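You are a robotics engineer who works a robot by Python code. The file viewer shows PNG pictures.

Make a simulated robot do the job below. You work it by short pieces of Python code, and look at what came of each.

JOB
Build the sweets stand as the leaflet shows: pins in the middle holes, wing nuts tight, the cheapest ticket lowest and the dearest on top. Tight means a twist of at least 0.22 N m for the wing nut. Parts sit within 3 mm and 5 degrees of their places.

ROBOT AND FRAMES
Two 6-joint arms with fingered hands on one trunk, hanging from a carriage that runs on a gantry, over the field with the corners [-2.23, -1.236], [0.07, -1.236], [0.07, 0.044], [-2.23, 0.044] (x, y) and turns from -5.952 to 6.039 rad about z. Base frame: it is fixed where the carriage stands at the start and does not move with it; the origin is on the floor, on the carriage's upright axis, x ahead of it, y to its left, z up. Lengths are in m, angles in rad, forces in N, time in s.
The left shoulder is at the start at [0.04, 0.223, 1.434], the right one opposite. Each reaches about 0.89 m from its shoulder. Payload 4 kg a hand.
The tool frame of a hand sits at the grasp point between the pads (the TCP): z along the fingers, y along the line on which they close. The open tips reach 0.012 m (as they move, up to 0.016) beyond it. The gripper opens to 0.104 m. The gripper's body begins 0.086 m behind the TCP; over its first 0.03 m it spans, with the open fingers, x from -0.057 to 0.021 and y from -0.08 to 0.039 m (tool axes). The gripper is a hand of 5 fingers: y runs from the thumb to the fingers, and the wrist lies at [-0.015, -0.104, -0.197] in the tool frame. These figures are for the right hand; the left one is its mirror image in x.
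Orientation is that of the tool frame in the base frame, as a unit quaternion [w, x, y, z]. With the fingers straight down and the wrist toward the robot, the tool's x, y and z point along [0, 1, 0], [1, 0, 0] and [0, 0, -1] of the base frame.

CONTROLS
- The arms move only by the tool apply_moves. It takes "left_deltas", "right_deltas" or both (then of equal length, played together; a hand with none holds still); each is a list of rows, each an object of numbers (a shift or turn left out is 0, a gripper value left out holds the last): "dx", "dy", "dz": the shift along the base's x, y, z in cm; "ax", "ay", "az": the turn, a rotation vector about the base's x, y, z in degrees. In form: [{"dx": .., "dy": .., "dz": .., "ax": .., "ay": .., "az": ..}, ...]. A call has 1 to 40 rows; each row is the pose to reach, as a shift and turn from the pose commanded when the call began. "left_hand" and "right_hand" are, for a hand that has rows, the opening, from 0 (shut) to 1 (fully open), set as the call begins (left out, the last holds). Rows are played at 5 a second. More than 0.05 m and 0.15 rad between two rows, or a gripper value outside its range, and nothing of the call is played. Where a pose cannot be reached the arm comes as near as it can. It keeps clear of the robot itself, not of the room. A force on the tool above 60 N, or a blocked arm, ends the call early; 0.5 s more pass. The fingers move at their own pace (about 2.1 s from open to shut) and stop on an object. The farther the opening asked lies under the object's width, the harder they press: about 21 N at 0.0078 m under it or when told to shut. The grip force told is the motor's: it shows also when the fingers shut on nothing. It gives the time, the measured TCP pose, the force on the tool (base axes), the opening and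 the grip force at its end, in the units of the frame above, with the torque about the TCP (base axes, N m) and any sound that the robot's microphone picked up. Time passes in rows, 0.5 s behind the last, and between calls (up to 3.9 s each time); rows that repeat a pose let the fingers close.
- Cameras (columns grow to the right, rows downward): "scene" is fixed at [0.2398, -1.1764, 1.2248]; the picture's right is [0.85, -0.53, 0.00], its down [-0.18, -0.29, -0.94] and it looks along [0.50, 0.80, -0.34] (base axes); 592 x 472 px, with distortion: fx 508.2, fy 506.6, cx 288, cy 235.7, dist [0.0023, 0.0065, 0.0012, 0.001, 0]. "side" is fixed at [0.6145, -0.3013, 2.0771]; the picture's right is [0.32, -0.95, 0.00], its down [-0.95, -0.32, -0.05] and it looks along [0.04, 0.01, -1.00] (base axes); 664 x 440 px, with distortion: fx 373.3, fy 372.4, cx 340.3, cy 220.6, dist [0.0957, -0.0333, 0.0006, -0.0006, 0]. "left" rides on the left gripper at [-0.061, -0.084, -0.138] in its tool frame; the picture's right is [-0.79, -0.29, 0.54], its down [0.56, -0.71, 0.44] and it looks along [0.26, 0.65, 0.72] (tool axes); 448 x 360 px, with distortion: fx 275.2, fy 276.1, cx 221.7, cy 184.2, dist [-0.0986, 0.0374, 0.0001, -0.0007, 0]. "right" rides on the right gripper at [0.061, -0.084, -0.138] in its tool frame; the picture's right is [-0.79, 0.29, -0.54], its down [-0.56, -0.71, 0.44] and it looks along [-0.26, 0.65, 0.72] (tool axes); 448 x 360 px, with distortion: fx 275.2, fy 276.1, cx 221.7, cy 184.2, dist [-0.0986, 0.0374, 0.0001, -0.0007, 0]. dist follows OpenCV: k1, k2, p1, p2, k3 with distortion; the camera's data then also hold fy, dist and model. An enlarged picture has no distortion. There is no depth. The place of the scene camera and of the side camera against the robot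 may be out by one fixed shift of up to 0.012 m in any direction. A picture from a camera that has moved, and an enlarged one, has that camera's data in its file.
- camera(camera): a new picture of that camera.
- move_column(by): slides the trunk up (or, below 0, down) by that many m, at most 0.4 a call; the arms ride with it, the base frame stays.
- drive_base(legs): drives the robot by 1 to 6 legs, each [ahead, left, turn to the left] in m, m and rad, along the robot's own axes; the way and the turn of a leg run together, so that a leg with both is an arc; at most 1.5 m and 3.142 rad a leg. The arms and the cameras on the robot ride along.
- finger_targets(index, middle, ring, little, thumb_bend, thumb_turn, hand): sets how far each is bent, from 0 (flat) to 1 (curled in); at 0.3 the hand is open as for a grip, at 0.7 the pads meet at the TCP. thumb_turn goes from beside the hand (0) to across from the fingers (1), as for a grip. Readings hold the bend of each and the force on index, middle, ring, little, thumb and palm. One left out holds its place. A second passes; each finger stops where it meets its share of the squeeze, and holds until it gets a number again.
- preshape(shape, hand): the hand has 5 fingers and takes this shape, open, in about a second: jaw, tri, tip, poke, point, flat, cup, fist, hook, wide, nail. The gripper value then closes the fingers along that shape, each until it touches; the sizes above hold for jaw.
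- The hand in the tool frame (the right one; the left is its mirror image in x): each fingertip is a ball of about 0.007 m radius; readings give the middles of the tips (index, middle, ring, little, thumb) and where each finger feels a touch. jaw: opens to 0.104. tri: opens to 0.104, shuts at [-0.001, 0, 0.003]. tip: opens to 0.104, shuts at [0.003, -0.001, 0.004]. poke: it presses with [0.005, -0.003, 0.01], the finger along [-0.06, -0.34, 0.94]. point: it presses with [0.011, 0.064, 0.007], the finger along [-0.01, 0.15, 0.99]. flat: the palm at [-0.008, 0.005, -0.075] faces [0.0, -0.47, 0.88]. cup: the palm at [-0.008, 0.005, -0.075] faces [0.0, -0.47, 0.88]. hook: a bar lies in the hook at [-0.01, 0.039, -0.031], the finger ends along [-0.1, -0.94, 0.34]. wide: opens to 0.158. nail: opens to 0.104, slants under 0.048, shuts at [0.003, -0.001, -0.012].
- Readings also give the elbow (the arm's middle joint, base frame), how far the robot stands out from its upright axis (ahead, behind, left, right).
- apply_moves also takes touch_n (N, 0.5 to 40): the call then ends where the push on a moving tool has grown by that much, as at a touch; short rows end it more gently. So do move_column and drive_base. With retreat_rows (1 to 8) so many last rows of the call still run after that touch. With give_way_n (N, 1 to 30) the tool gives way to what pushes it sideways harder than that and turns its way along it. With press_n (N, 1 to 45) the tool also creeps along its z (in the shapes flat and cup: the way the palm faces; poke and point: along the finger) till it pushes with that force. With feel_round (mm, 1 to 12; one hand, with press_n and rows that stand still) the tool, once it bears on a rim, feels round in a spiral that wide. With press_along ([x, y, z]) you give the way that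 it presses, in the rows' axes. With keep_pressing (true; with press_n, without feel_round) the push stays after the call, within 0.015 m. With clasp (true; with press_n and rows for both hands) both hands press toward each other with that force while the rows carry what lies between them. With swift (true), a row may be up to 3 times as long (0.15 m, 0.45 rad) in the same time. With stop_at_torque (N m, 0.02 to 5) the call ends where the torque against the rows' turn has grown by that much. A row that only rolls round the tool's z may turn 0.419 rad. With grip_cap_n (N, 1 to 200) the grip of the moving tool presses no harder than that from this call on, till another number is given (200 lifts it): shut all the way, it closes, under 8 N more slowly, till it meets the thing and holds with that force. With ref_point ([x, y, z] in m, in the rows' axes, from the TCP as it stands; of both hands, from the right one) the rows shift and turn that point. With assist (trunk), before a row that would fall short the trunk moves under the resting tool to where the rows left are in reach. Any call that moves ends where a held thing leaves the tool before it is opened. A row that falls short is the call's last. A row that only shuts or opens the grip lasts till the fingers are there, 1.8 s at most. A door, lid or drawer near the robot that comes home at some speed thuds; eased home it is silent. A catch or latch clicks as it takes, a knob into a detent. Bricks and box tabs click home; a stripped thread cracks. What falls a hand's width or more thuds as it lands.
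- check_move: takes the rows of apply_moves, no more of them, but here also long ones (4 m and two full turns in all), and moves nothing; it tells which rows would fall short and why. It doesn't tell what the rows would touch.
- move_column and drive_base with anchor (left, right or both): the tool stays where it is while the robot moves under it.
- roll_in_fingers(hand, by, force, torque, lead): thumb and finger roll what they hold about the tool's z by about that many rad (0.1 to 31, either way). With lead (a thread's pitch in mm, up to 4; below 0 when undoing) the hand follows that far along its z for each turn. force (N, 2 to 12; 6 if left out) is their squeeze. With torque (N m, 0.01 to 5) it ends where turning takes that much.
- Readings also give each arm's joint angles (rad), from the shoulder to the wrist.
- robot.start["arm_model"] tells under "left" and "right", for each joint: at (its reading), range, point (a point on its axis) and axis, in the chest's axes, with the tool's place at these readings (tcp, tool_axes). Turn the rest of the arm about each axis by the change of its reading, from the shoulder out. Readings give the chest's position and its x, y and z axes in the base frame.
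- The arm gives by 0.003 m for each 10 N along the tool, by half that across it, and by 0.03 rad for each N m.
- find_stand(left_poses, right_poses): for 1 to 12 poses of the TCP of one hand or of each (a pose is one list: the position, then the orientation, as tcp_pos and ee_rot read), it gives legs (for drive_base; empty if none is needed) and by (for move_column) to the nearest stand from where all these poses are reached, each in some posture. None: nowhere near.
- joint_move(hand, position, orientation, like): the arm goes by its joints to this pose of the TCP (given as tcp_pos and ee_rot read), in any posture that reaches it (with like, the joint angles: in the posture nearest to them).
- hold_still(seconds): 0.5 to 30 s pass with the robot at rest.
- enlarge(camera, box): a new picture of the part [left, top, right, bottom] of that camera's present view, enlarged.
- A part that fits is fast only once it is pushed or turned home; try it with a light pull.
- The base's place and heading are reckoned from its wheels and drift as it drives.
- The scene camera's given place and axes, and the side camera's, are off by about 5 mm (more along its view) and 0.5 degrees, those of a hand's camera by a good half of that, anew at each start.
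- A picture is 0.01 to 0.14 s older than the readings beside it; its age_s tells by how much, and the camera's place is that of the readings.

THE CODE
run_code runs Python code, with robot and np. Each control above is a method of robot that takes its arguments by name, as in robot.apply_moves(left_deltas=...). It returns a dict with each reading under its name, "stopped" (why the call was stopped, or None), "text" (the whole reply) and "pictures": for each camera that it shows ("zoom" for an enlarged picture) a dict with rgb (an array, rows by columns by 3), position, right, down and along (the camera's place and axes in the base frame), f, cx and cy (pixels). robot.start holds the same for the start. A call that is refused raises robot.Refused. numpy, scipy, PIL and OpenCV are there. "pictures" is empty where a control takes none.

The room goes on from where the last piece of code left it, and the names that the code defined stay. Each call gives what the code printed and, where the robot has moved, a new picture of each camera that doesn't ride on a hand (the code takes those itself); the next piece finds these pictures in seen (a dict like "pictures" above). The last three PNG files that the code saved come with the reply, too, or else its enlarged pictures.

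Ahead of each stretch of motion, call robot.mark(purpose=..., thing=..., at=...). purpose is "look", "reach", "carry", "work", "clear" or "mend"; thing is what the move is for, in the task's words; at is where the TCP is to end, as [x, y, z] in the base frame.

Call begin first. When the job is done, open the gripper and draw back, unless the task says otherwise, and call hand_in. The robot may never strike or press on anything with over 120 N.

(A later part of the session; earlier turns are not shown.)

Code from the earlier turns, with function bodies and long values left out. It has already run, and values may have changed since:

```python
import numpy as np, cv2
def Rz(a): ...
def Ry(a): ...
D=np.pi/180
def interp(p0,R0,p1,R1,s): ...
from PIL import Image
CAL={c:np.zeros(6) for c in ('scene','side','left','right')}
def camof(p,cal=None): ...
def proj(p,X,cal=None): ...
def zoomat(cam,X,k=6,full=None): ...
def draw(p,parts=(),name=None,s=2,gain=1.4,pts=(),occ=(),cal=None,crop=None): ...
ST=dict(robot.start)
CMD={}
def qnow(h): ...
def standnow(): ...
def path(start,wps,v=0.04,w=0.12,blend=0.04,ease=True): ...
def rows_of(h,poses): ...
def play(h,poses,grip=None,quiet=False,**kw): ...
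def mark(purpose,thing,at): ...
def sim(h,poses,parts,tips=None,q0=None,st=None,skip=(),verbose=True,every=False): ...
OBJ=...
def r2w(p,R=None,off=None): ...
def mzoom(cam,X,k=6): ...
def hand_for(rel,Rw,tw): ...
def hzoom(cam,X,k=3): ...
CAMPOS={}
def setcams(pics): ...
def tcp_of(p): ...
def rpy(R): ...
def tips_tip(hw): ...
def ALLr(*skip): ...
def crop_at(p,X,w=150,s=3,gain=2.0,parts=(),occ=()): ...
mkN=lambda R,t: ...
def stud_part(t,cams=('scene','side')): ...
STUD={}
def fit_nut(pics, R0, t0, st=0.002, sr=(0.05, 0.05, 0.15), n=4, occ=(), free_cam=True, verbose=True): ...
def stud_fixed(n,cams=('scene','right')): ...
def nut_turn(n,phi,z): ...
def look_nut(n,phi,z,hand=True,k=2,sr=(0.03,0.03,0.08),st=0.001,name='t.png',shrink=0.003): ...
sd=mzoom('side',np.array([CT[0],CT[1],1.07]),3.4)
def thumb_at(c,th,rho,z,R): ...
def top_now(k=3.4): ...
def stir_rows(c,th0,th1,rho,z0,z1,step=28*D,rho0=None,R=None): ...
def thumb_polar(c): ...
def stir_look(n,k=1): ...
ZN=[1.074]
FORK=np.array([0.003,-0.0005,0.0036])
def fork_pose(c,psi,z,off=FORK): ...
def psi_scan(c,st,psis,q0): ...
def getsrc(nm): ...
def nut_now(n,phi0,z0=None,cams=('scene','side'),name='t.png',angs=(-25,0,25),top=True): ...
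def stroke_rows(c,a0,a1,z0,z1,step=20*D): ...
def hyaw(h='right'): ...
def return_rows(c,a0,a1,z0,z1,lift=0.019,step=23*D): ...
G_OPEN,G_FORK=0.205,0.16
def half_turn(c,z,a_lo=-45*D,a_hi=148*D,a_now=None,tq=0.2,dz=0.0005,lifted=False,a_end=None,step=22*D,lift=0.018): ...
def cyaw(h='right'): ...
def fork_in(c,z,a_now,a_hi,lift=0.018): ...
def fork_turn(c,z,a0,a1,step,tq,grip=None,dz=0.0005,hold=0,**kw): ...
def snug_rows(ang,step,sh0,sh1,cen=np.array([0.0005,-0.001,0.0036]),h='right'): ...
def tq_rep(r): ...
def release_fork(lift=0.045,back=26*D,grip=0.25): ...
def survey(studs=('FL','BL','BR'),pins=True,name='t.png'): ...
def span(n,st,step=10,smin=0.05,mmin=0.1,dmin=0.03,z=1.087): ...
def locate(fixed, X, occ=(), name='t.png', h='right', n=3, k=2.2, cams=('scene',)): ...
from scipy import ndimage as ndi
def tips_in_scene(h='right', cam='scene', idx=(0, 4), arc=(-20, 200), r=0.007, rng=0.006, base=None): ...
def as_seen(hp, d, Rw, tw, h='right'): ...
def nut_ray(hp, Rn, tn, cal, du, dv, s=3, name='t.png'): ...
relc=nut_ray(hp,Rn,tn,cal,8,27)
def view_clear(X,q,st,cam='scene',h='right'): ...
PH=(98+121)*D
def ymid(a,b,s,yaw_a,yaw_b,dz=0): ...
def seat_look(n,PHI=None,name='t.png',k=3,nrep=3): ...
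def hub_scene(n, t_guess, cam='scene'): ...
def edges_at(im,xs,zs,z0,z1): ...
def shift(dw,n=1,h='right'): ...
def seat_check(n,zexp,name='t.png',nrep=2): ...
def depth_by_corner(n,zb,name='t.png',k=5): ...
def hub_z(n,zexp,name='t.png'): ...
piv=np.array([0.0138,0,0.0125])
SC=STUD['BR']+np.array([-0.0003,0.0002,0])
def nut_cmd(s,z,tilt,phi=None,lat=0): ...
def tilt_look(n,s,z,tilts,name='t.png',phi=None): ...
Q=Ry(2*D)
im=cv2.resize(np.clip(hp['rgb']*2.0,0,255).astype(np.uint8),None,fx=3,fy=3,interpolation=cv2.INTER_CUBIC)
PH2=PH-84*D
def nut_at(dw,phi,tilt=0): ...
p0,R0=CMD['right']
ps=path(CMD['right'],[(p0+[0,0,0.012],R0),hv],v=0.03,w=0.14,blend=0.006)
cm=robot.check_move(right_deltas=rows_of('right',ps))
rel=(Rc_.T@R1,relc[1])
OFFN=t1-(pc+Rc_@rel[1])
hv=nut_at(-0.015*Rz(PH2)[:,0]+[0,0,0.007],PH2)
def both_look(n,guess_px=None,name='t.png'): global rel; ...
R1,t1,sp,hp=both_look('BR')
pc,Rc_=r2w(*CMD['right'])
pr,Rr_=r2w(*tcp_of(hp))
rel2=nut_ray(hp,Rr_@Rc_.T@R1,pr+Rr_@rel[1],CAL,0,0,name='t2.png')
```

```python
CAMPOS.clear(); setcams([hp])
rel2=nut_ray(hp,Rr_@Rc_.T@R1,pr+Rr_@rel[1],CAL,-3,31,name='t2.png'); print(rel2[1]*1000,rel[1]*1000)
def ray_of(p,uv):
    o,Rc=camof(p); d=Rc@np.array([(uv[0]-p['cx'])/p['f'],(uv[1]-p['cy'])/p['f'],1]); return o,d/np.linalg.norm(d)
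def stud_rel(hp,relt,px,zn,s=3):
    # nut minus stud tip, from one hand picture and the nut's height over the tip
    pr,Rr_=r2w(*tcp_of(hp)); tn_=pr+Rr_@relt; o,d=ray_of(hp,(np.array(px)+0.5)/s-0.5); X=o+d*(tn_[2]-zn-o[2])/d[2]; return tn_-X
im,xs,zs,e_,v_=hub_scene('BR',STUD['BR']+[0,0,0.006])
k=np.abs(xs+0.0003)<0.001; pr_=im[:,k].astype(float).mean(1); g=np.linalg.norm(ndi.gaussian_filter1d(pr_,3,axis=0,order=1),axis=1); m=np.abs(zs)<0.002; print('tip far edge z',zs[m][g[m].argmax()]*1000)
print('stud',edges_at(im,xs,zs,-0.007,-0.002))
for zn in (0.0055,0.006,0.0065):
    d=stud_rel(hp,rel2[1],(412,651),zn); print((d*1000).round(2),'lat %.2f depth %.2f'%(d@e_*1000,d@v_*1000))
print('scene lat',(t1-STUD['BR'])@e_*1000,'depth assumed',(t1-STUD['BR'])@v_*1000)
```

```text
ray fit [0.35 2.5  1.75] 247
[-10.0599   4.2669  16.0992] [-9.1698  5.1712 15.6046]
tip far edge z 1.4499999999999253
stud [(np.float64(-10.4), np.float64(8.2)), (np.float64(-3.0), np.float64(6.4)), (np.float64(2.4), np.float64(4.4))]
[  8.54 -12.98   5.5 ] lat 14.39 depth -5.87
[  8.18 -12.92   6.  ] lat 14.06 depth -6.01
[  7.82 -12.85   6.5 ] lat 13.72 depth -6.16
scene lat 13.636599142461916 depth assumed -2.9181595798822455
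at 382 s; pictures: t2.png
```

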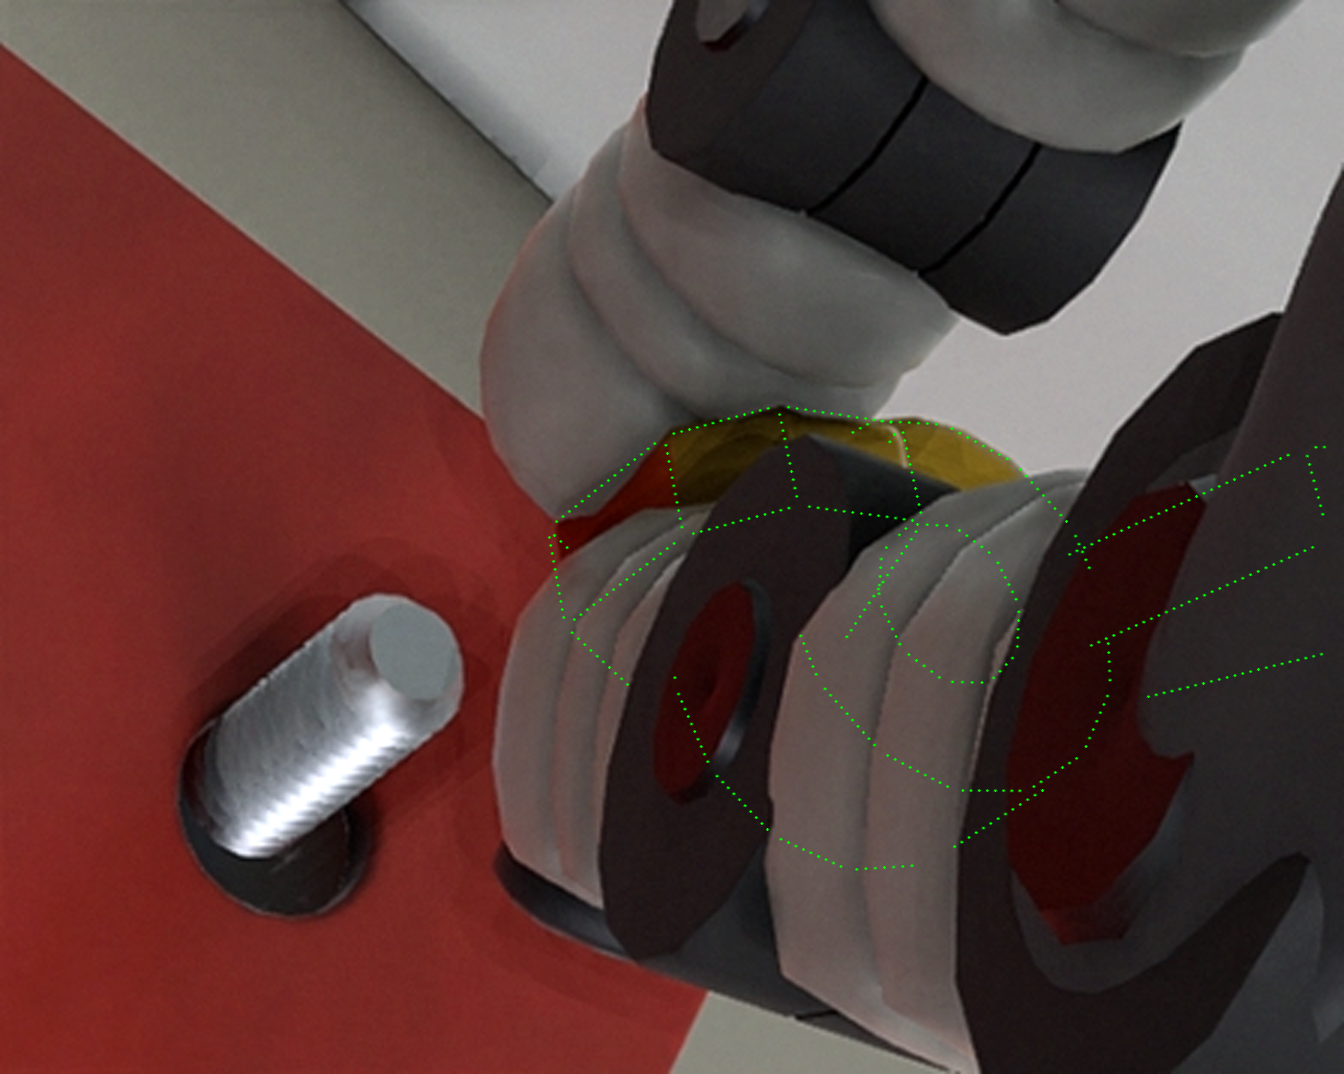

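```python
rel=(Rc_.T@R1,rel2[1]); d=0.0139*e_-0.0061*v_+np.array([0,0,0.0064])
OFFN=SC+d-(pc+Rc_@rel[1]); print(OFFN*1000)
mark('work','wing nut',nut_at([0,0,-0.008],PH2)[0])
r=play('right',[nut_at(d*0.55+[0,0,0.002],PH2),nut_at(d*0.1+[0,0,0.003],PH2),nut_at([0,0,0.002],PH2)])
def lat_check(n,zexp,name='t.png'):
    im,xs,zs,e_,v_=hub_scene(n,STUD[n]+[0,0,0.004])
    k=(np.abs(xs)>0.004)&(np.abs(xs)<0.006); pr=im[:,k].astype(float).mean(1); g=np.linalg.norm(ndi.gaussian_filter1d(pr,3,axis=0,order=1),axis=1); m=np.abs(zs-(zexp-0.0008))<0.002
    zb=zs[m][g[m].argmax()]+0.0008
    print('hub bottom %.2f'%(zb*1000),'hub',[(float(a),float(b)) for a,b in edges_at(im,xs,zs,zb+0.0002,zb+0.0012)],'stud',[(float(a),float(b)) for a,b in edges_at(im,xs,zs,max(-0.0105,zb-0.008),min(-0.002,zb-0.0015))] if zb>-0.0085 else '')
    Image.fromarray(np.clip(im*2.0,0,255).astype(np.uint8)).save(name); return zb
zb=lat_check('BR',0.002)
```

```text
[ 0.4879  0.3661 -0.4333]
t=382.8 right p [ 0.7951 -0.3509  1.1008] err mm [ 1.1 -1.   0.2] deg [-0.    0.03  0.44] F [-0.3, 0.6, -0.1] T [0.02, 0.0, 0.01] w 0.0 g 8.3 ff [7.8, 0.0, 0.0, 0.0, 7.8, 0.0] q [ 0.01  0.64  1.66  0.1  -1.1   0.91] chest z 1.5294 stopped None
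    {'right_touch': [[0.004, 0.0009, 0.0038], None, None, None, [0.0025, -0.0025, 0.0022]], "right joints allow a turn about the tool's z of": [2.443, -2.443]}
hub bottom 2.30 hub [(-10.4, 8.5), (-6.95, 9.7), (7.8, 5.3)] stud [(-10.4, 10.5), (-2.95, 6.9), (2.4, 4.6)]
at 383 s; pictures: scene, side, t.png
```

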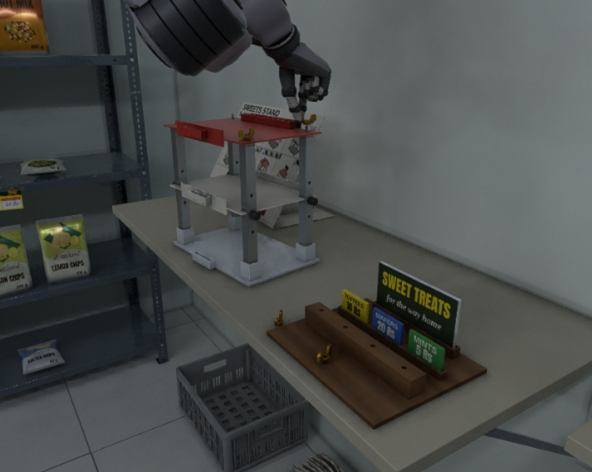

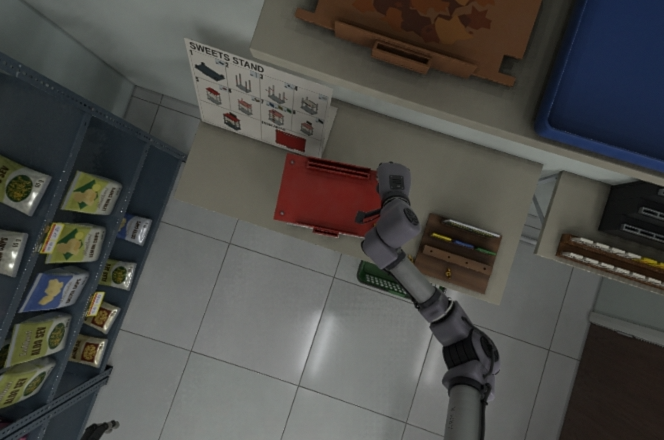

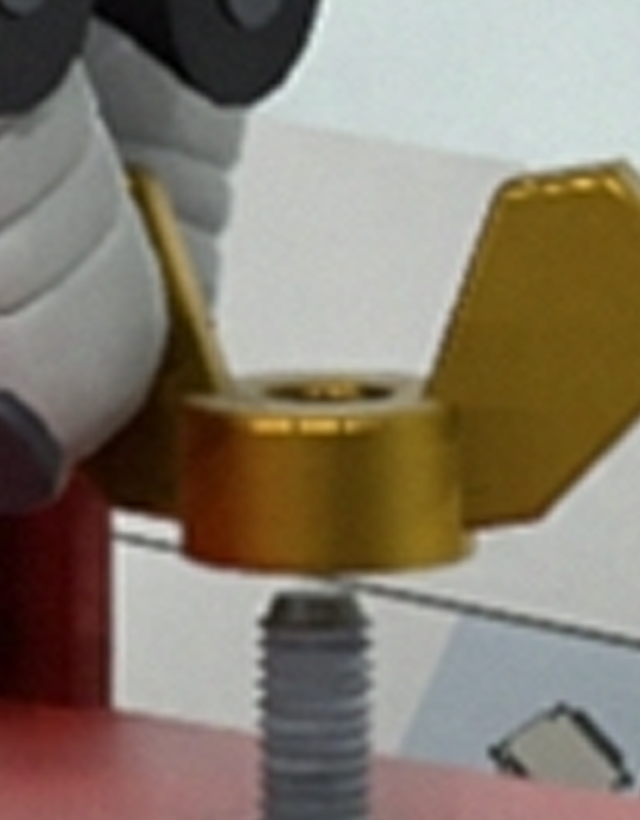

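```python
OFFN=OFFN+0.00075*e_-0.0003*v_+[0,0,0.0003]
r=play('right',[nut_at([0,0,0.0015],PH2),nut_at([0,0,-0.0005],PH2),nut_at([0,0,-0.003],PH2)])
zb=lat_check('BR',-0.0025)
```

```text
t=383.7 right p [ 0.7937 -0.3495  1.0962] err mm [ 0.1 -0.3  0.9] deg [ 0.18 -0.11  0.38] F [-0.6, 0.1, -0.6] T [0.02, 0.01, -0.01] w 0.0 g 8.5 ff [7.8, 0.0, 0.0, 0.0, 7.7, 0.1] q [ 0.01  0.63  1.64  0.09 -1.09  0.9 ] chest z 1.5294 stopped None
    {'right_touch': [[0.0046, 0.0, 0.0044], None, None, None, [0.0015, -0.0023, 0.0036]], "right joints allow a turn about the tool's z of": [2.443, -2.443]}
hub bottom -2.85 hub [(-10.4, 12.1), (-7.85, 11.5), (6.8, 3.5)] stud [(-10.35, 2.5), (-2.9, 5.6), (2.4, 4.9), (15.3, 1.5)]
at 384 s; pictures: scene, side, t.png
```

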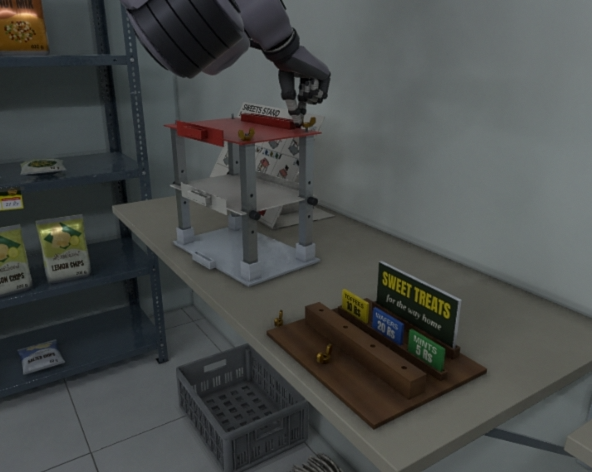

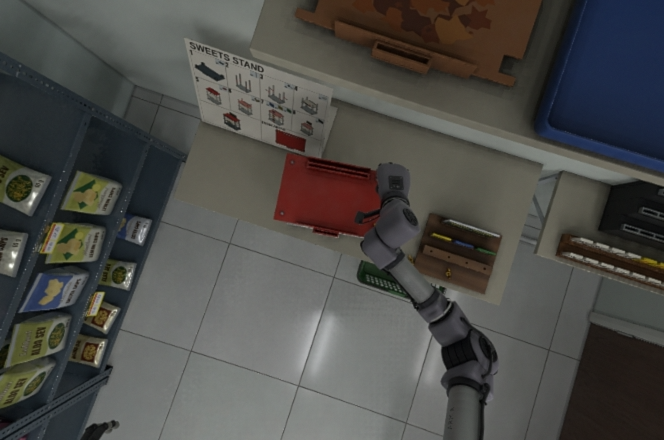

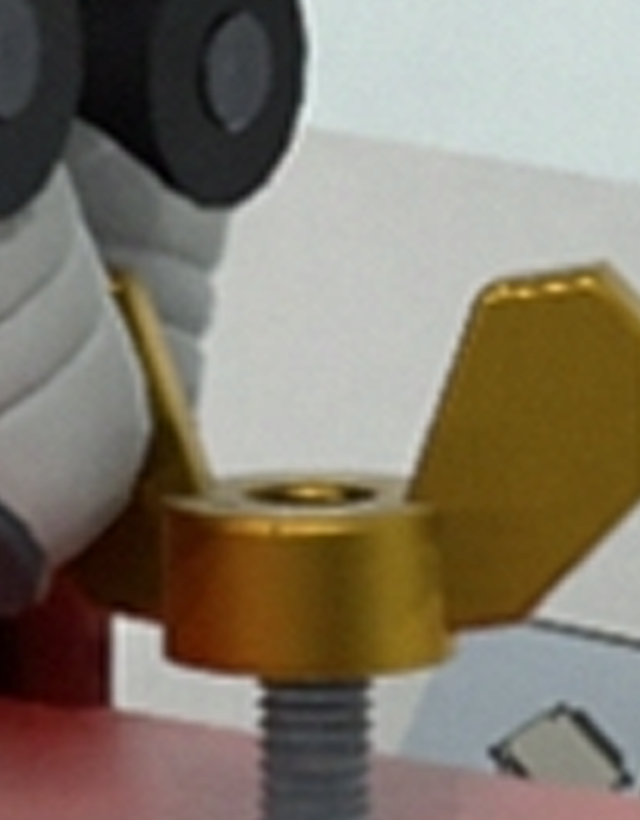

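```python
OFFN=OFFN-0.0002*e_
r=play('right',[nut_at([0,0,-0.0055],PH2),nut_at([0,0,-0.0072],PH2),nut_at([0,0,-0.008],PH2)])
zb=lat_check('BR',-0.008,name='t2.png')
```

```text
t=384.5 right p [ 0.7923 -0.3484  1.0912] err mm [-1.4  0.9  0.9] deg [ 0.09 -0.04  0.28] F [-0.6, -1.2, -0.4] T [0.03, -0.02, 0.01] w 0.0 g 8.2 ff [7.9, 0.1, 0.0, 0.0, 7.9, 0.0] q [ 0.01  0.62  1.63  0.08 -1.08  0.9 ] chest z 1.5294 stopped None
    {'right_touch': [[0.0033, 0.0009, 0.0035], None, None, None, [0.0023, -0.0032, 0.0037]], "right joints allow a turn about the tool's z of": [2.443, -2.443]}
hub bottom -7.80 hub [(-8.85, 6.0), (5.85, 5.3), (8.45, 1.9), (8.95, 2.0), (9.6, 2.2), (13.45, 4.2), (14.55, 4.9)] stud [(-4.1, 3.8), (1.2, 4.3), (15.25, 1.3), (15.5, 1.2)]
at 385 s; pictures: scene, side, t2.png
```

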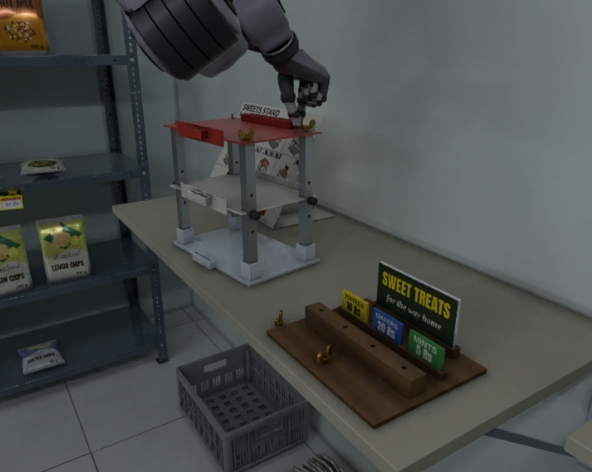

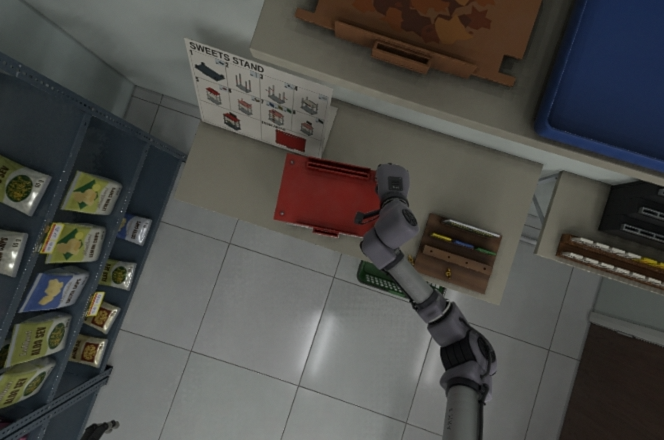

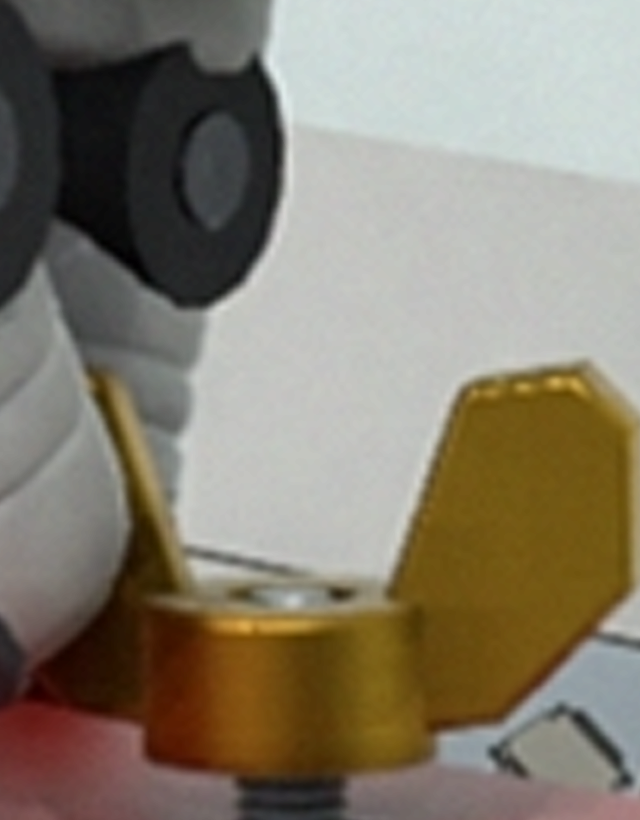

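```python
OFFN=OFFN+np.array([-0.0003,0.001,0])
n_=10; ps=[nut_at([0,0,-0.008-0.0004*(k+1)/n_],PH2-75*D*(k+1)/n_) for k in range(n_)]
sim('right',ps,ALLr('nut3','PBR'))
r=play('right',ps,stop_at_torque=0.2)
ZN[0]=1.074
Rn,tn=nut_now('BR',PH2-75*D,cams=('scene',),angs=(-8,8))
```

```text
{'n': 10, 'err': np.float64(0.0), 'margin': np.float64(0.3), 'sigma': np.float64(0.084), 'dq': np.float64(0.11), 'clear': (8, 0.0084, 'red', 'tip'), 'q': array([ 0.58,  0.31,  0.94, -0.48, -1.71,  1.83])}
t=387.1 right p [ 0.8079 -0.3475  1.0911] err mm [0.5 0.4 1.2] deg [ 0.01  0.06 -0.08] F [-1.1, 0.3, 1.3] T [0.01, -0.04, 0.0] w 0.0 g 7.8 ff [8.6, 0.0, 0.0, 0.1, 9.8, 0.0] q [ 0.58  0.31  0.94 -0.48 -1.72  1.83] chest z 1.5294 stopped None
    {'right_touch': [[0.0025, -0.0001, 0.004], None, None, None, [0.002, -0.0035, 0.0036]], "right joints allow a turn about the tool's z of": [0.524, -3.316]}
shelf off (base frame) mm [ 1.3225 -1.0551] z 1.0684 rpy [ 0.01 -0.01 -1.26]
nut 75 [-0.29 -2.07 -7.8 ] [-0.13  0.32 64.59] z 1.0744 gap to plate 4.01
at 387 s; pictures: scene, side, t.png
```

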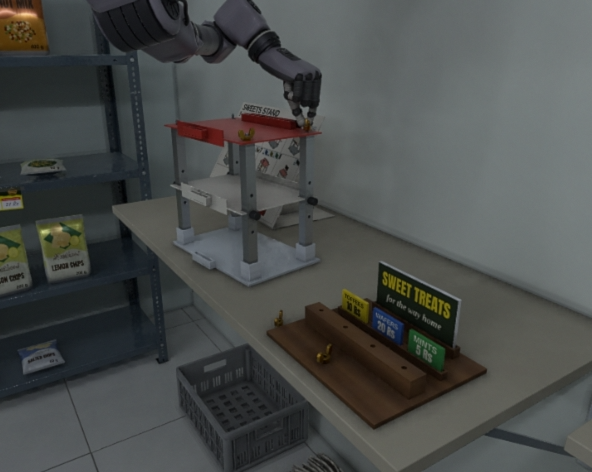

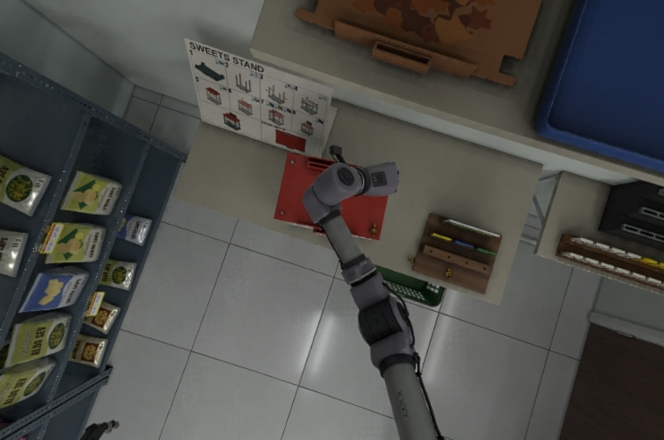

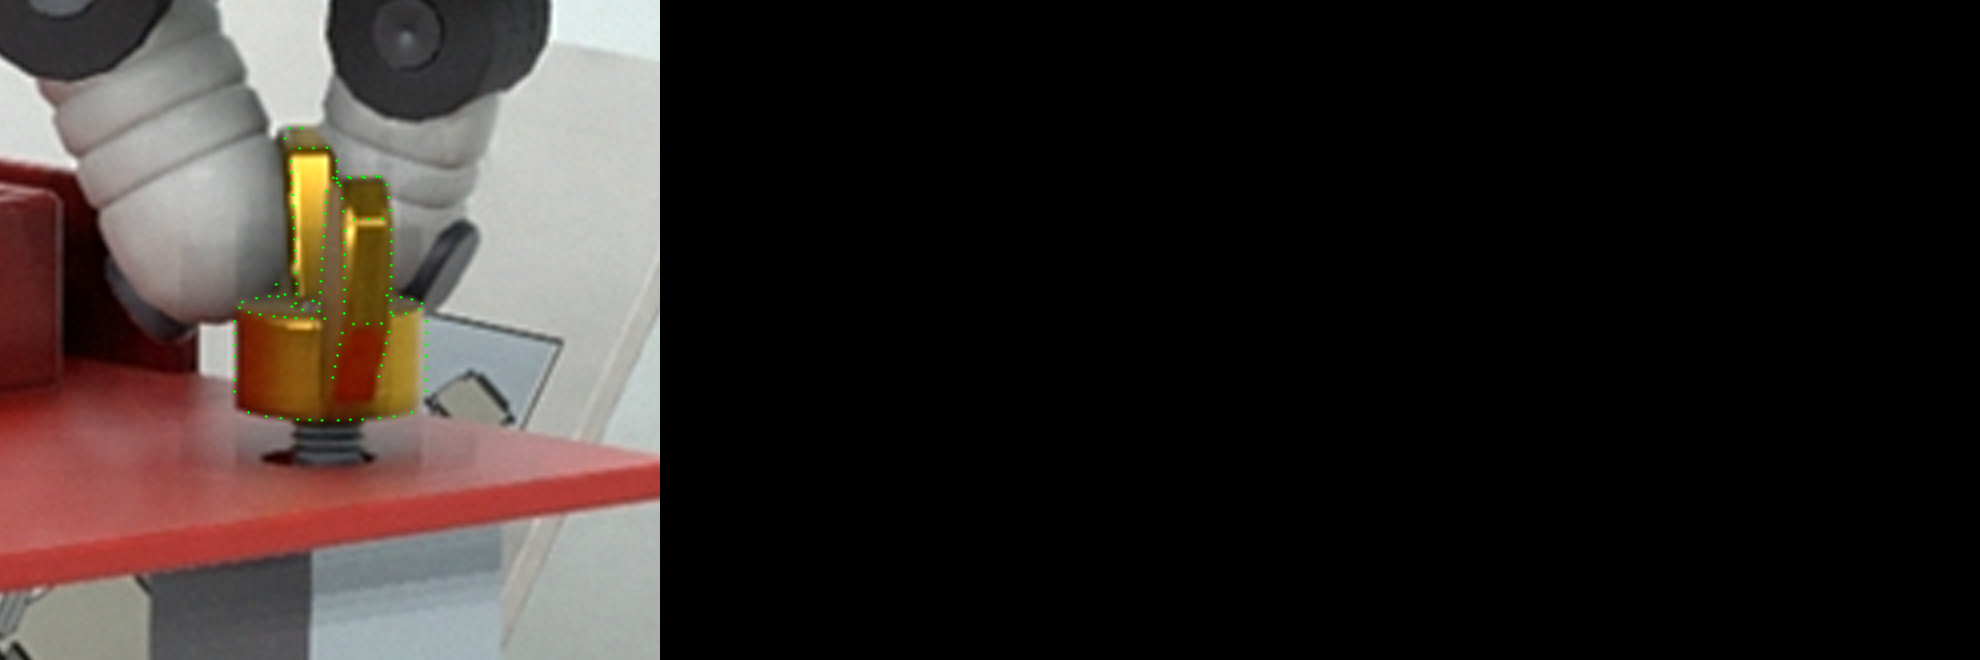

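```python
BIAS=np.array([0.001,0.0008,-0.0002]); cB=SC[:2].copy()
def pinch_to_fork(c,z,a_hi,lift=0.018):
    p0,R0=CMD['right']; a0=cyaw(); f=fork_pose(c,a0+13*D,z+lift)
    ps=[(p0+[0,0,0.0003],R0),(p0+[0,0,0.002],R0),(p0+[0,0,0.012],R0),interp(p0+[0,0,lift+0.003],R0,*f,0.5),f]
    b0=a0+13*D; b1=a_hi-3*D; n=int(np.ceil((b1-b0)/(23*D)))
    ps+=[fork_pose(c,b0+(b1-b0)*k/n,z+lift) for k in range(1,n+1)]+[fork_pose(c,a_hi,z+lift*s) for s in (0.75,0.25,0)]
    r=play('right',ps,grip=G_OPEN,quiet=True,grip_cap_n=25); ff=ST['right_finger forces']; print('in: ff',ff[0],ff[4],'F',ST['right_force'],r['stopped']); return r
zb=tn[2]+0.0125
tpf=tips_tip(0.0175); sim('right',[fork_pose(cB,a*D,1.083) for a in range(-85,110,12)],ALLr('nut3','PBR'),tips=tpf)
mark('work','wing nut',fork_pose(cB,-85*D,zb)[0])
r=pinch_to_fork(cB,zb,99*D)
ff=ST['right_finger forces']
if not r['stopped'] and max(ff[0],ff[4])<2.5:
    r=fork_turn(cB,zb,99*D,-85*D,22*D,0.2,grip=G_FORK)
    Rn,tn=nut_now('BR',-104*D,cams=('scene',),angs=(-8,8))
```

```text
{'n': 17, 'err': np.float64(0.0001), 'margin': np.float64(0.15), 'sigma': np.float64(0.054), 'dq': np.float64(0.32), 'clear': (0, 0.0059, 'red', 'tip'), 'q': array([ 0.46,  0.8 ,  1.02,  1.31, -1.42, -1.28])}
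in: ff 0.0 0.1 F [0.3, 0.4, -0.1] None
end: ff 2.0 1.3 F [0.1, 0.9, -0.5] T [0.02, 0.02, 0.06] yaw -85.1 cmd -85.0 w 0.0146 None
  tips [0.0074, 0.0118, 0.0036] [-0.0008, -0.0135, 0.0039] [[0.0011, 0.0095, 0.0043], None, None, None, [0.0054, -0.0109, 0.003]] ['left_wrist_torque: [0.04, 0.0, 0.0]', 'right_wrist_torque: [0.02, 0.02, 0.06]']
shelf off (base frame) mm [-0.0096 -0.2488] z 1.0684 rpy [-0.01 -0.   -0.72]
nut 75 [-0.61 -0.74 -8.37] [  -0.17   -0.13 -106.6 ] z 1.0738 gap to plate 3.43
at 394 s; pictures: scene, side, t.png
```

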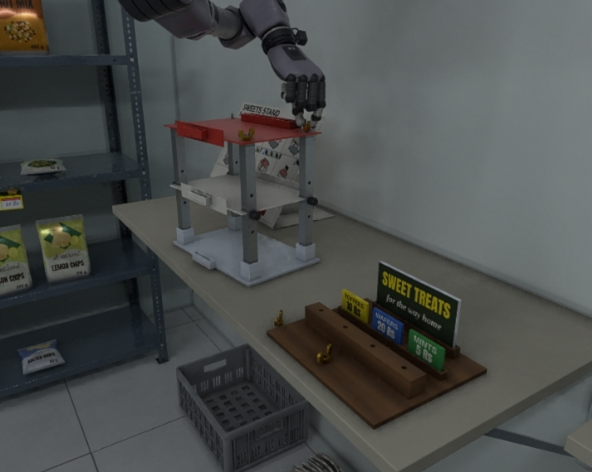

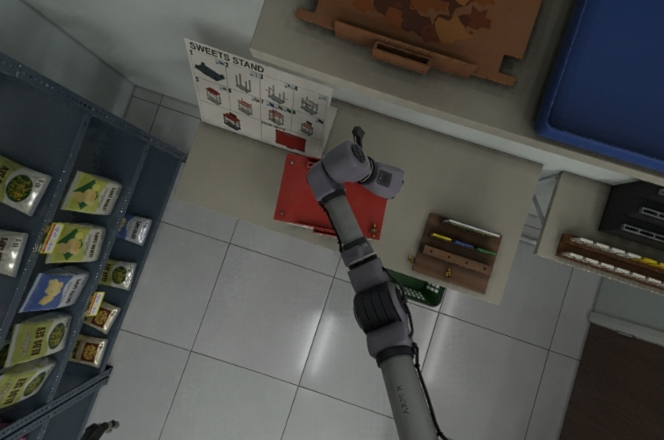

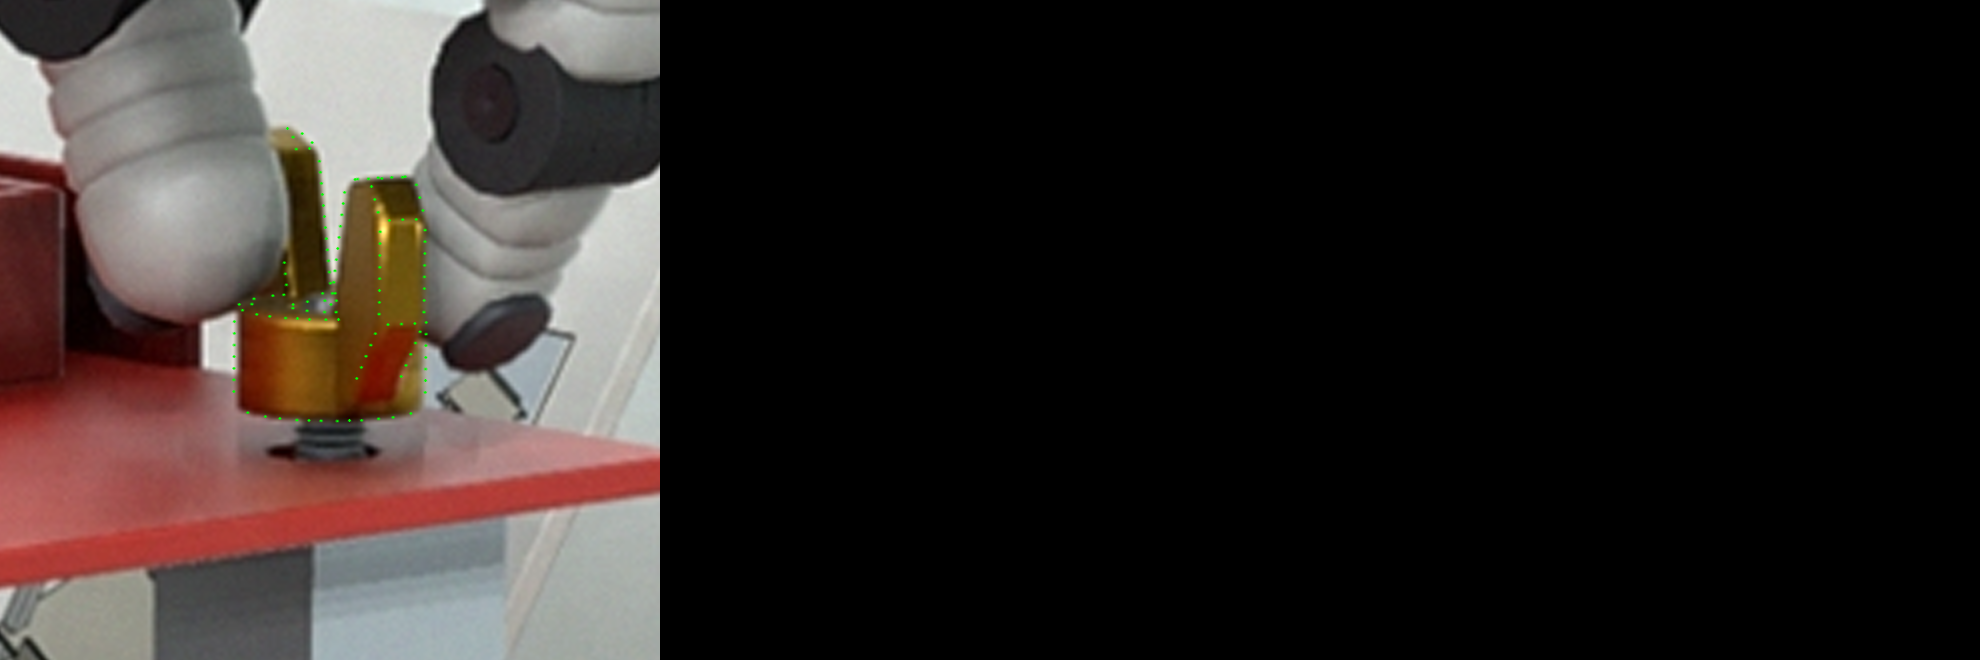

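```python
def run_down(n,c,z0,N,a_lo,a_hi,hb=0.0122):
    for k in range(N):
        r,ok=half_turn(c,max(z0-0.0005*k,1.0703)+hb,a_lo=a_lo,a_hi=a_hi,step=22*D if z0-0.0005*(k+1)>1.0705 else 16*D)
        if not ok: break
    return r,ok,k
r,ok,k=run_down('BR',cB,1.0738,7,-85*D,106*D)
Rn,tn=nut_now('BR',-104*D,z0=1.0738-0.0005*(k+1),cams=('scene',),angs=(-8,8))
```

```text
in: ff 0.1 0.0 F [0.6, -0.9, -0.4] None
end: ff 1.5 1.4 F [0.0, 0.9, -0.7] T [0.03, -0.02, 0.01] yaw -84.8 None
in: ff 0.1 0.0 F [0.2, 0.9, 1.0] None
end: ff 1.8 1.4 F [-0.4, 0.7, 0.6] T [0.01, 0.01, 0.06] yaw -84.7 None
in: ff 0.0 0.0 F [0.4, 0.1, -0.1] None
end: ff 1.9 1.7 F [-0.8, -0.6, -0.4] T [-0.03, 0.01, 0.0] yaw -85.1 None
in: ff 0.0 0.0 F [0.0, 0.0, -0.7] None
end: ff 0.4 2.3 F [-2.1, 0.8, 0.1] T [0.0, -0.02, 0.04] yaw -84.8 None
in: ff 0.0 0.0 F [0.5, 0.2, 0.6] None
end: ff 1.4 1.6 F [-1.1, -0.4, 0.4] T [0.02, 0.03, 0.01] yaw -84.6 None
in: ff 0.0 0.0 F [-0.4, 0.5, -0.5] None
end: ff 0.8 4.9 F [-2.1, -1.8, 2.9] T [0.0, 0.02, 0.04] yaw -84.7 None
in: ff 0.1 0.0 F [0.2, -0.4, 0.9] None
end: ff 4.6 3.8 F [0.8, -1.3, 1.7] T [0.03, -0.01, 0.13] yaw -84.6 None
shelf off (base frame) mm [-1.0938  0.4001] z 1.0684 rpy [ 0.02  0.02 -0.19]
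nut 82 [ -0.43  -0.23 -11.9 ] [ -0.1   -0.29 -95.29] z 1.0703 gap to plate 0.04
at 435 s; pictures: scene, side, t.png
```

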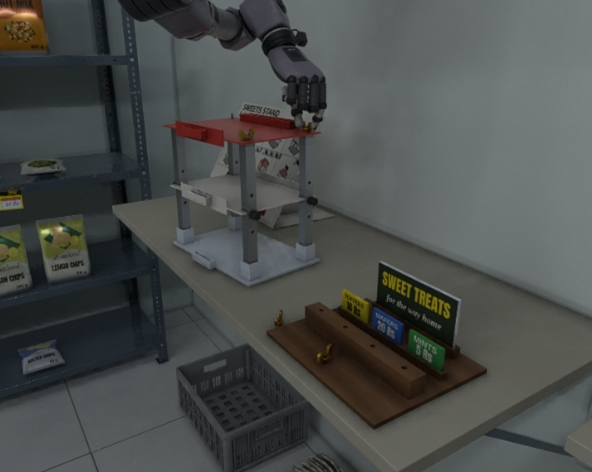

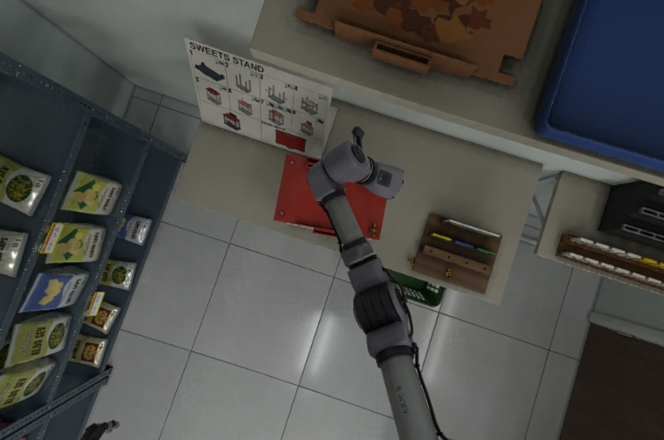

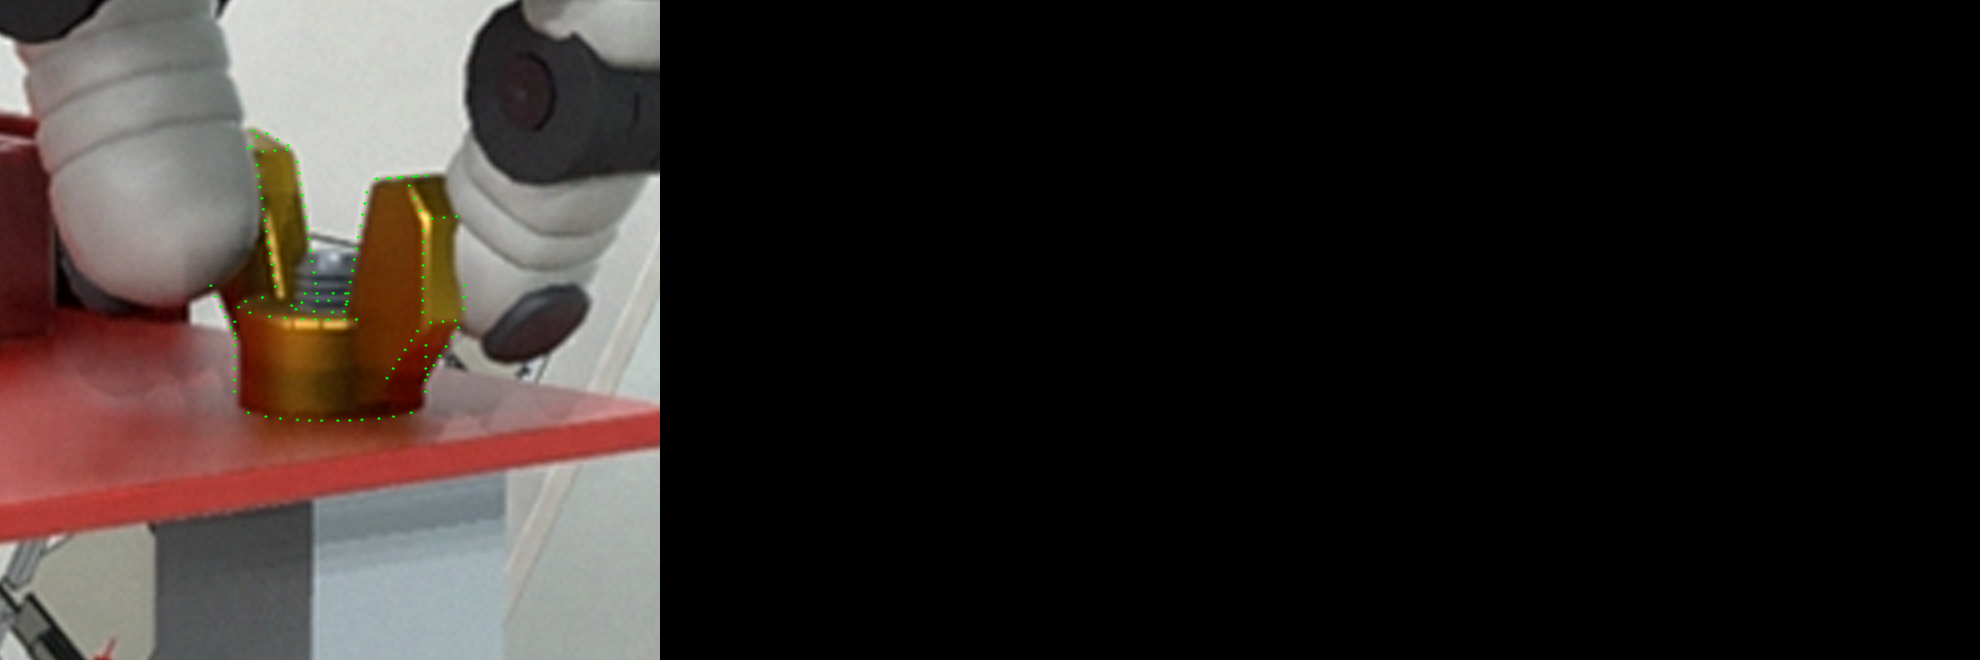

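```python
st=standnow()
for row in psi_scan(cB,st,[-85,-90,-95,-100,-105],qnow('right'))+psi_scan(cB,st,[100,105,110,114,118,122,126],[0.4,0.85,1.1,1.4,-1.3,-1.2]): print('  ',[float(v) for v in row[:5]],row[5])
print(ST['right_fingertips'][0],ST['right_fingertips'][4],ST['right_touch'])
```

```text
[-85.0, 0.0, 0.056, 0.14, 0.13] [0.74, 0.35, 0.71, -0.27, -1.87, 2.16]
   [-90.0, 0.0, 0.046, 0.14, 0.13] [0.8, 0.36, 0.61, -0.25, -1.87, 2.24]
   [-95.0, 0.0001, 0.035, 0.15, 0.13] [0.86, 0.36, 0.5, -0.23, -1.86, 2.32]
   [-100.0, 0.0001, 0.019, 0.19, 0.132] [0.95, 0.36, 0.34, -0.22, -1.81, 2.4]
   [-105.0, 0.0031, 0.003, 0.08, 0.135] [1.07, 0.36, 0.11, -0.22, -1.72, 2.49]
   [100.0, 0.0, 0.061, 0.68, 0.185] [0.37, 0.83, 1.14, 1.33, -1.32, -1.11]
   [105.0, 0.0, 0.057, 0.61, 0.183] [0.43, 0.81, 1.07, 1.33, -1.39, -1.22]
   [110.0, 0.0, 0.051, 0.54, 0.175] [0.49, 0.79, 0.99, 1.3, -1.46, -1.33]
   [114.0, 0.0, 0.046, 0.49, 0.168] [0.55, 0.77, 0.92, 1.28, -1.52, -1.43]
   [118.0, 0.0, 0.04, 0.44, 0.162] [0.61, 0.76, 0.84, 1.24, -1.57, -1.52]
   [122.0, 0.0001, 0.032, 0.39, 0.157] [0.68, 0.73, 0.75, 1.19, -1.61, -1.62]
   [126.0, 0.0, 0.023, 0.36, 0.151] [0.76, 0.71, 0.63, 1.13, -1.65, -1.73]
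[0.007, 0.0137, 0.0032] [-0.0029, -0.0161, 0.0035] [[0.0025, 0.0131, 0.005], None, None, None, [0.0027, -0.0161, 0.0009]]
at 435 s; pictures: none, as the robot has not moved
```

```python
def tighten(c,z,a0,a_c,a_t,tq=0.34,over=25*D,step=5*D,grip=0.145):
    # a_c: where the torque begins to rise, a_t: where about 0.33 N m is expected
    ps=[]; a=a0
    while a>a_t-over:
        a-=step if a<a_c+12*D else min(14*D,max(step,a-a_c-8*D)); sh=0.0035*np.clip((a_c-a)/(a_c-a_t),0,1.15)
        ps.append(fork_pose(c,a,z,off=FORK-np.array([sh,0.0005,0])))
    r=play('right',ps,grip=grip,stop_at_torque=tq,quiet=True); tq_rep(r); return r
zb=1.0702+0.0118
r=fork_in(cB,zb,-85*D,116*D)
ff=ST['right_finger forces']
if not r['stopped'] and max(ff[0],ff[4])<2.5:
    r=tighten(cB,zb,116*D,105*D,52*D)
    Rn,tn=nut_now('BR',hyaw()*D,z0=1.070,cams=('scene',),angs=(-8,8))
    hp=hzoom('right',tn+[0,0,0.01],3); Image.fromarray(np.clip(hp['rgb']*1.8,0,255).astype(np.uint8)).resize((896,720)).save('t2.png')
```

```text
in: ff 0.1 0.0 F [-0.6, 0.5, -0.3] T [0.0, -0.04, 0.02] None
ff 6.4 9.9 F [2.1, -2.8, 0.6] T [0.02, -0.01, 0.26] yaw 45.7 w 0.0151 stopped in row 15 (right hand): the torque grew by the amount asked; the commanded pose is now the measured one
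  tips [0.0073, 0.0126, 0.0033] [-0.008, -0.0154, 0.0024] [[0.0014, 0.0131, 0.0022], None, None, None, [-0.0033, -0.017, -0.0008]] []
shelf off (base frame) mm [-0.8141  0.6263] z 1.0684 rpy [ 0.01  0.03 -0.2 ]
nut 27 [  0.08   0.53 -12.54] [-0.06  0.17 23.03] z 1.0697 gap to plate -0.60
at 443 s; pictures: scene, side, t.png, t2.png
```

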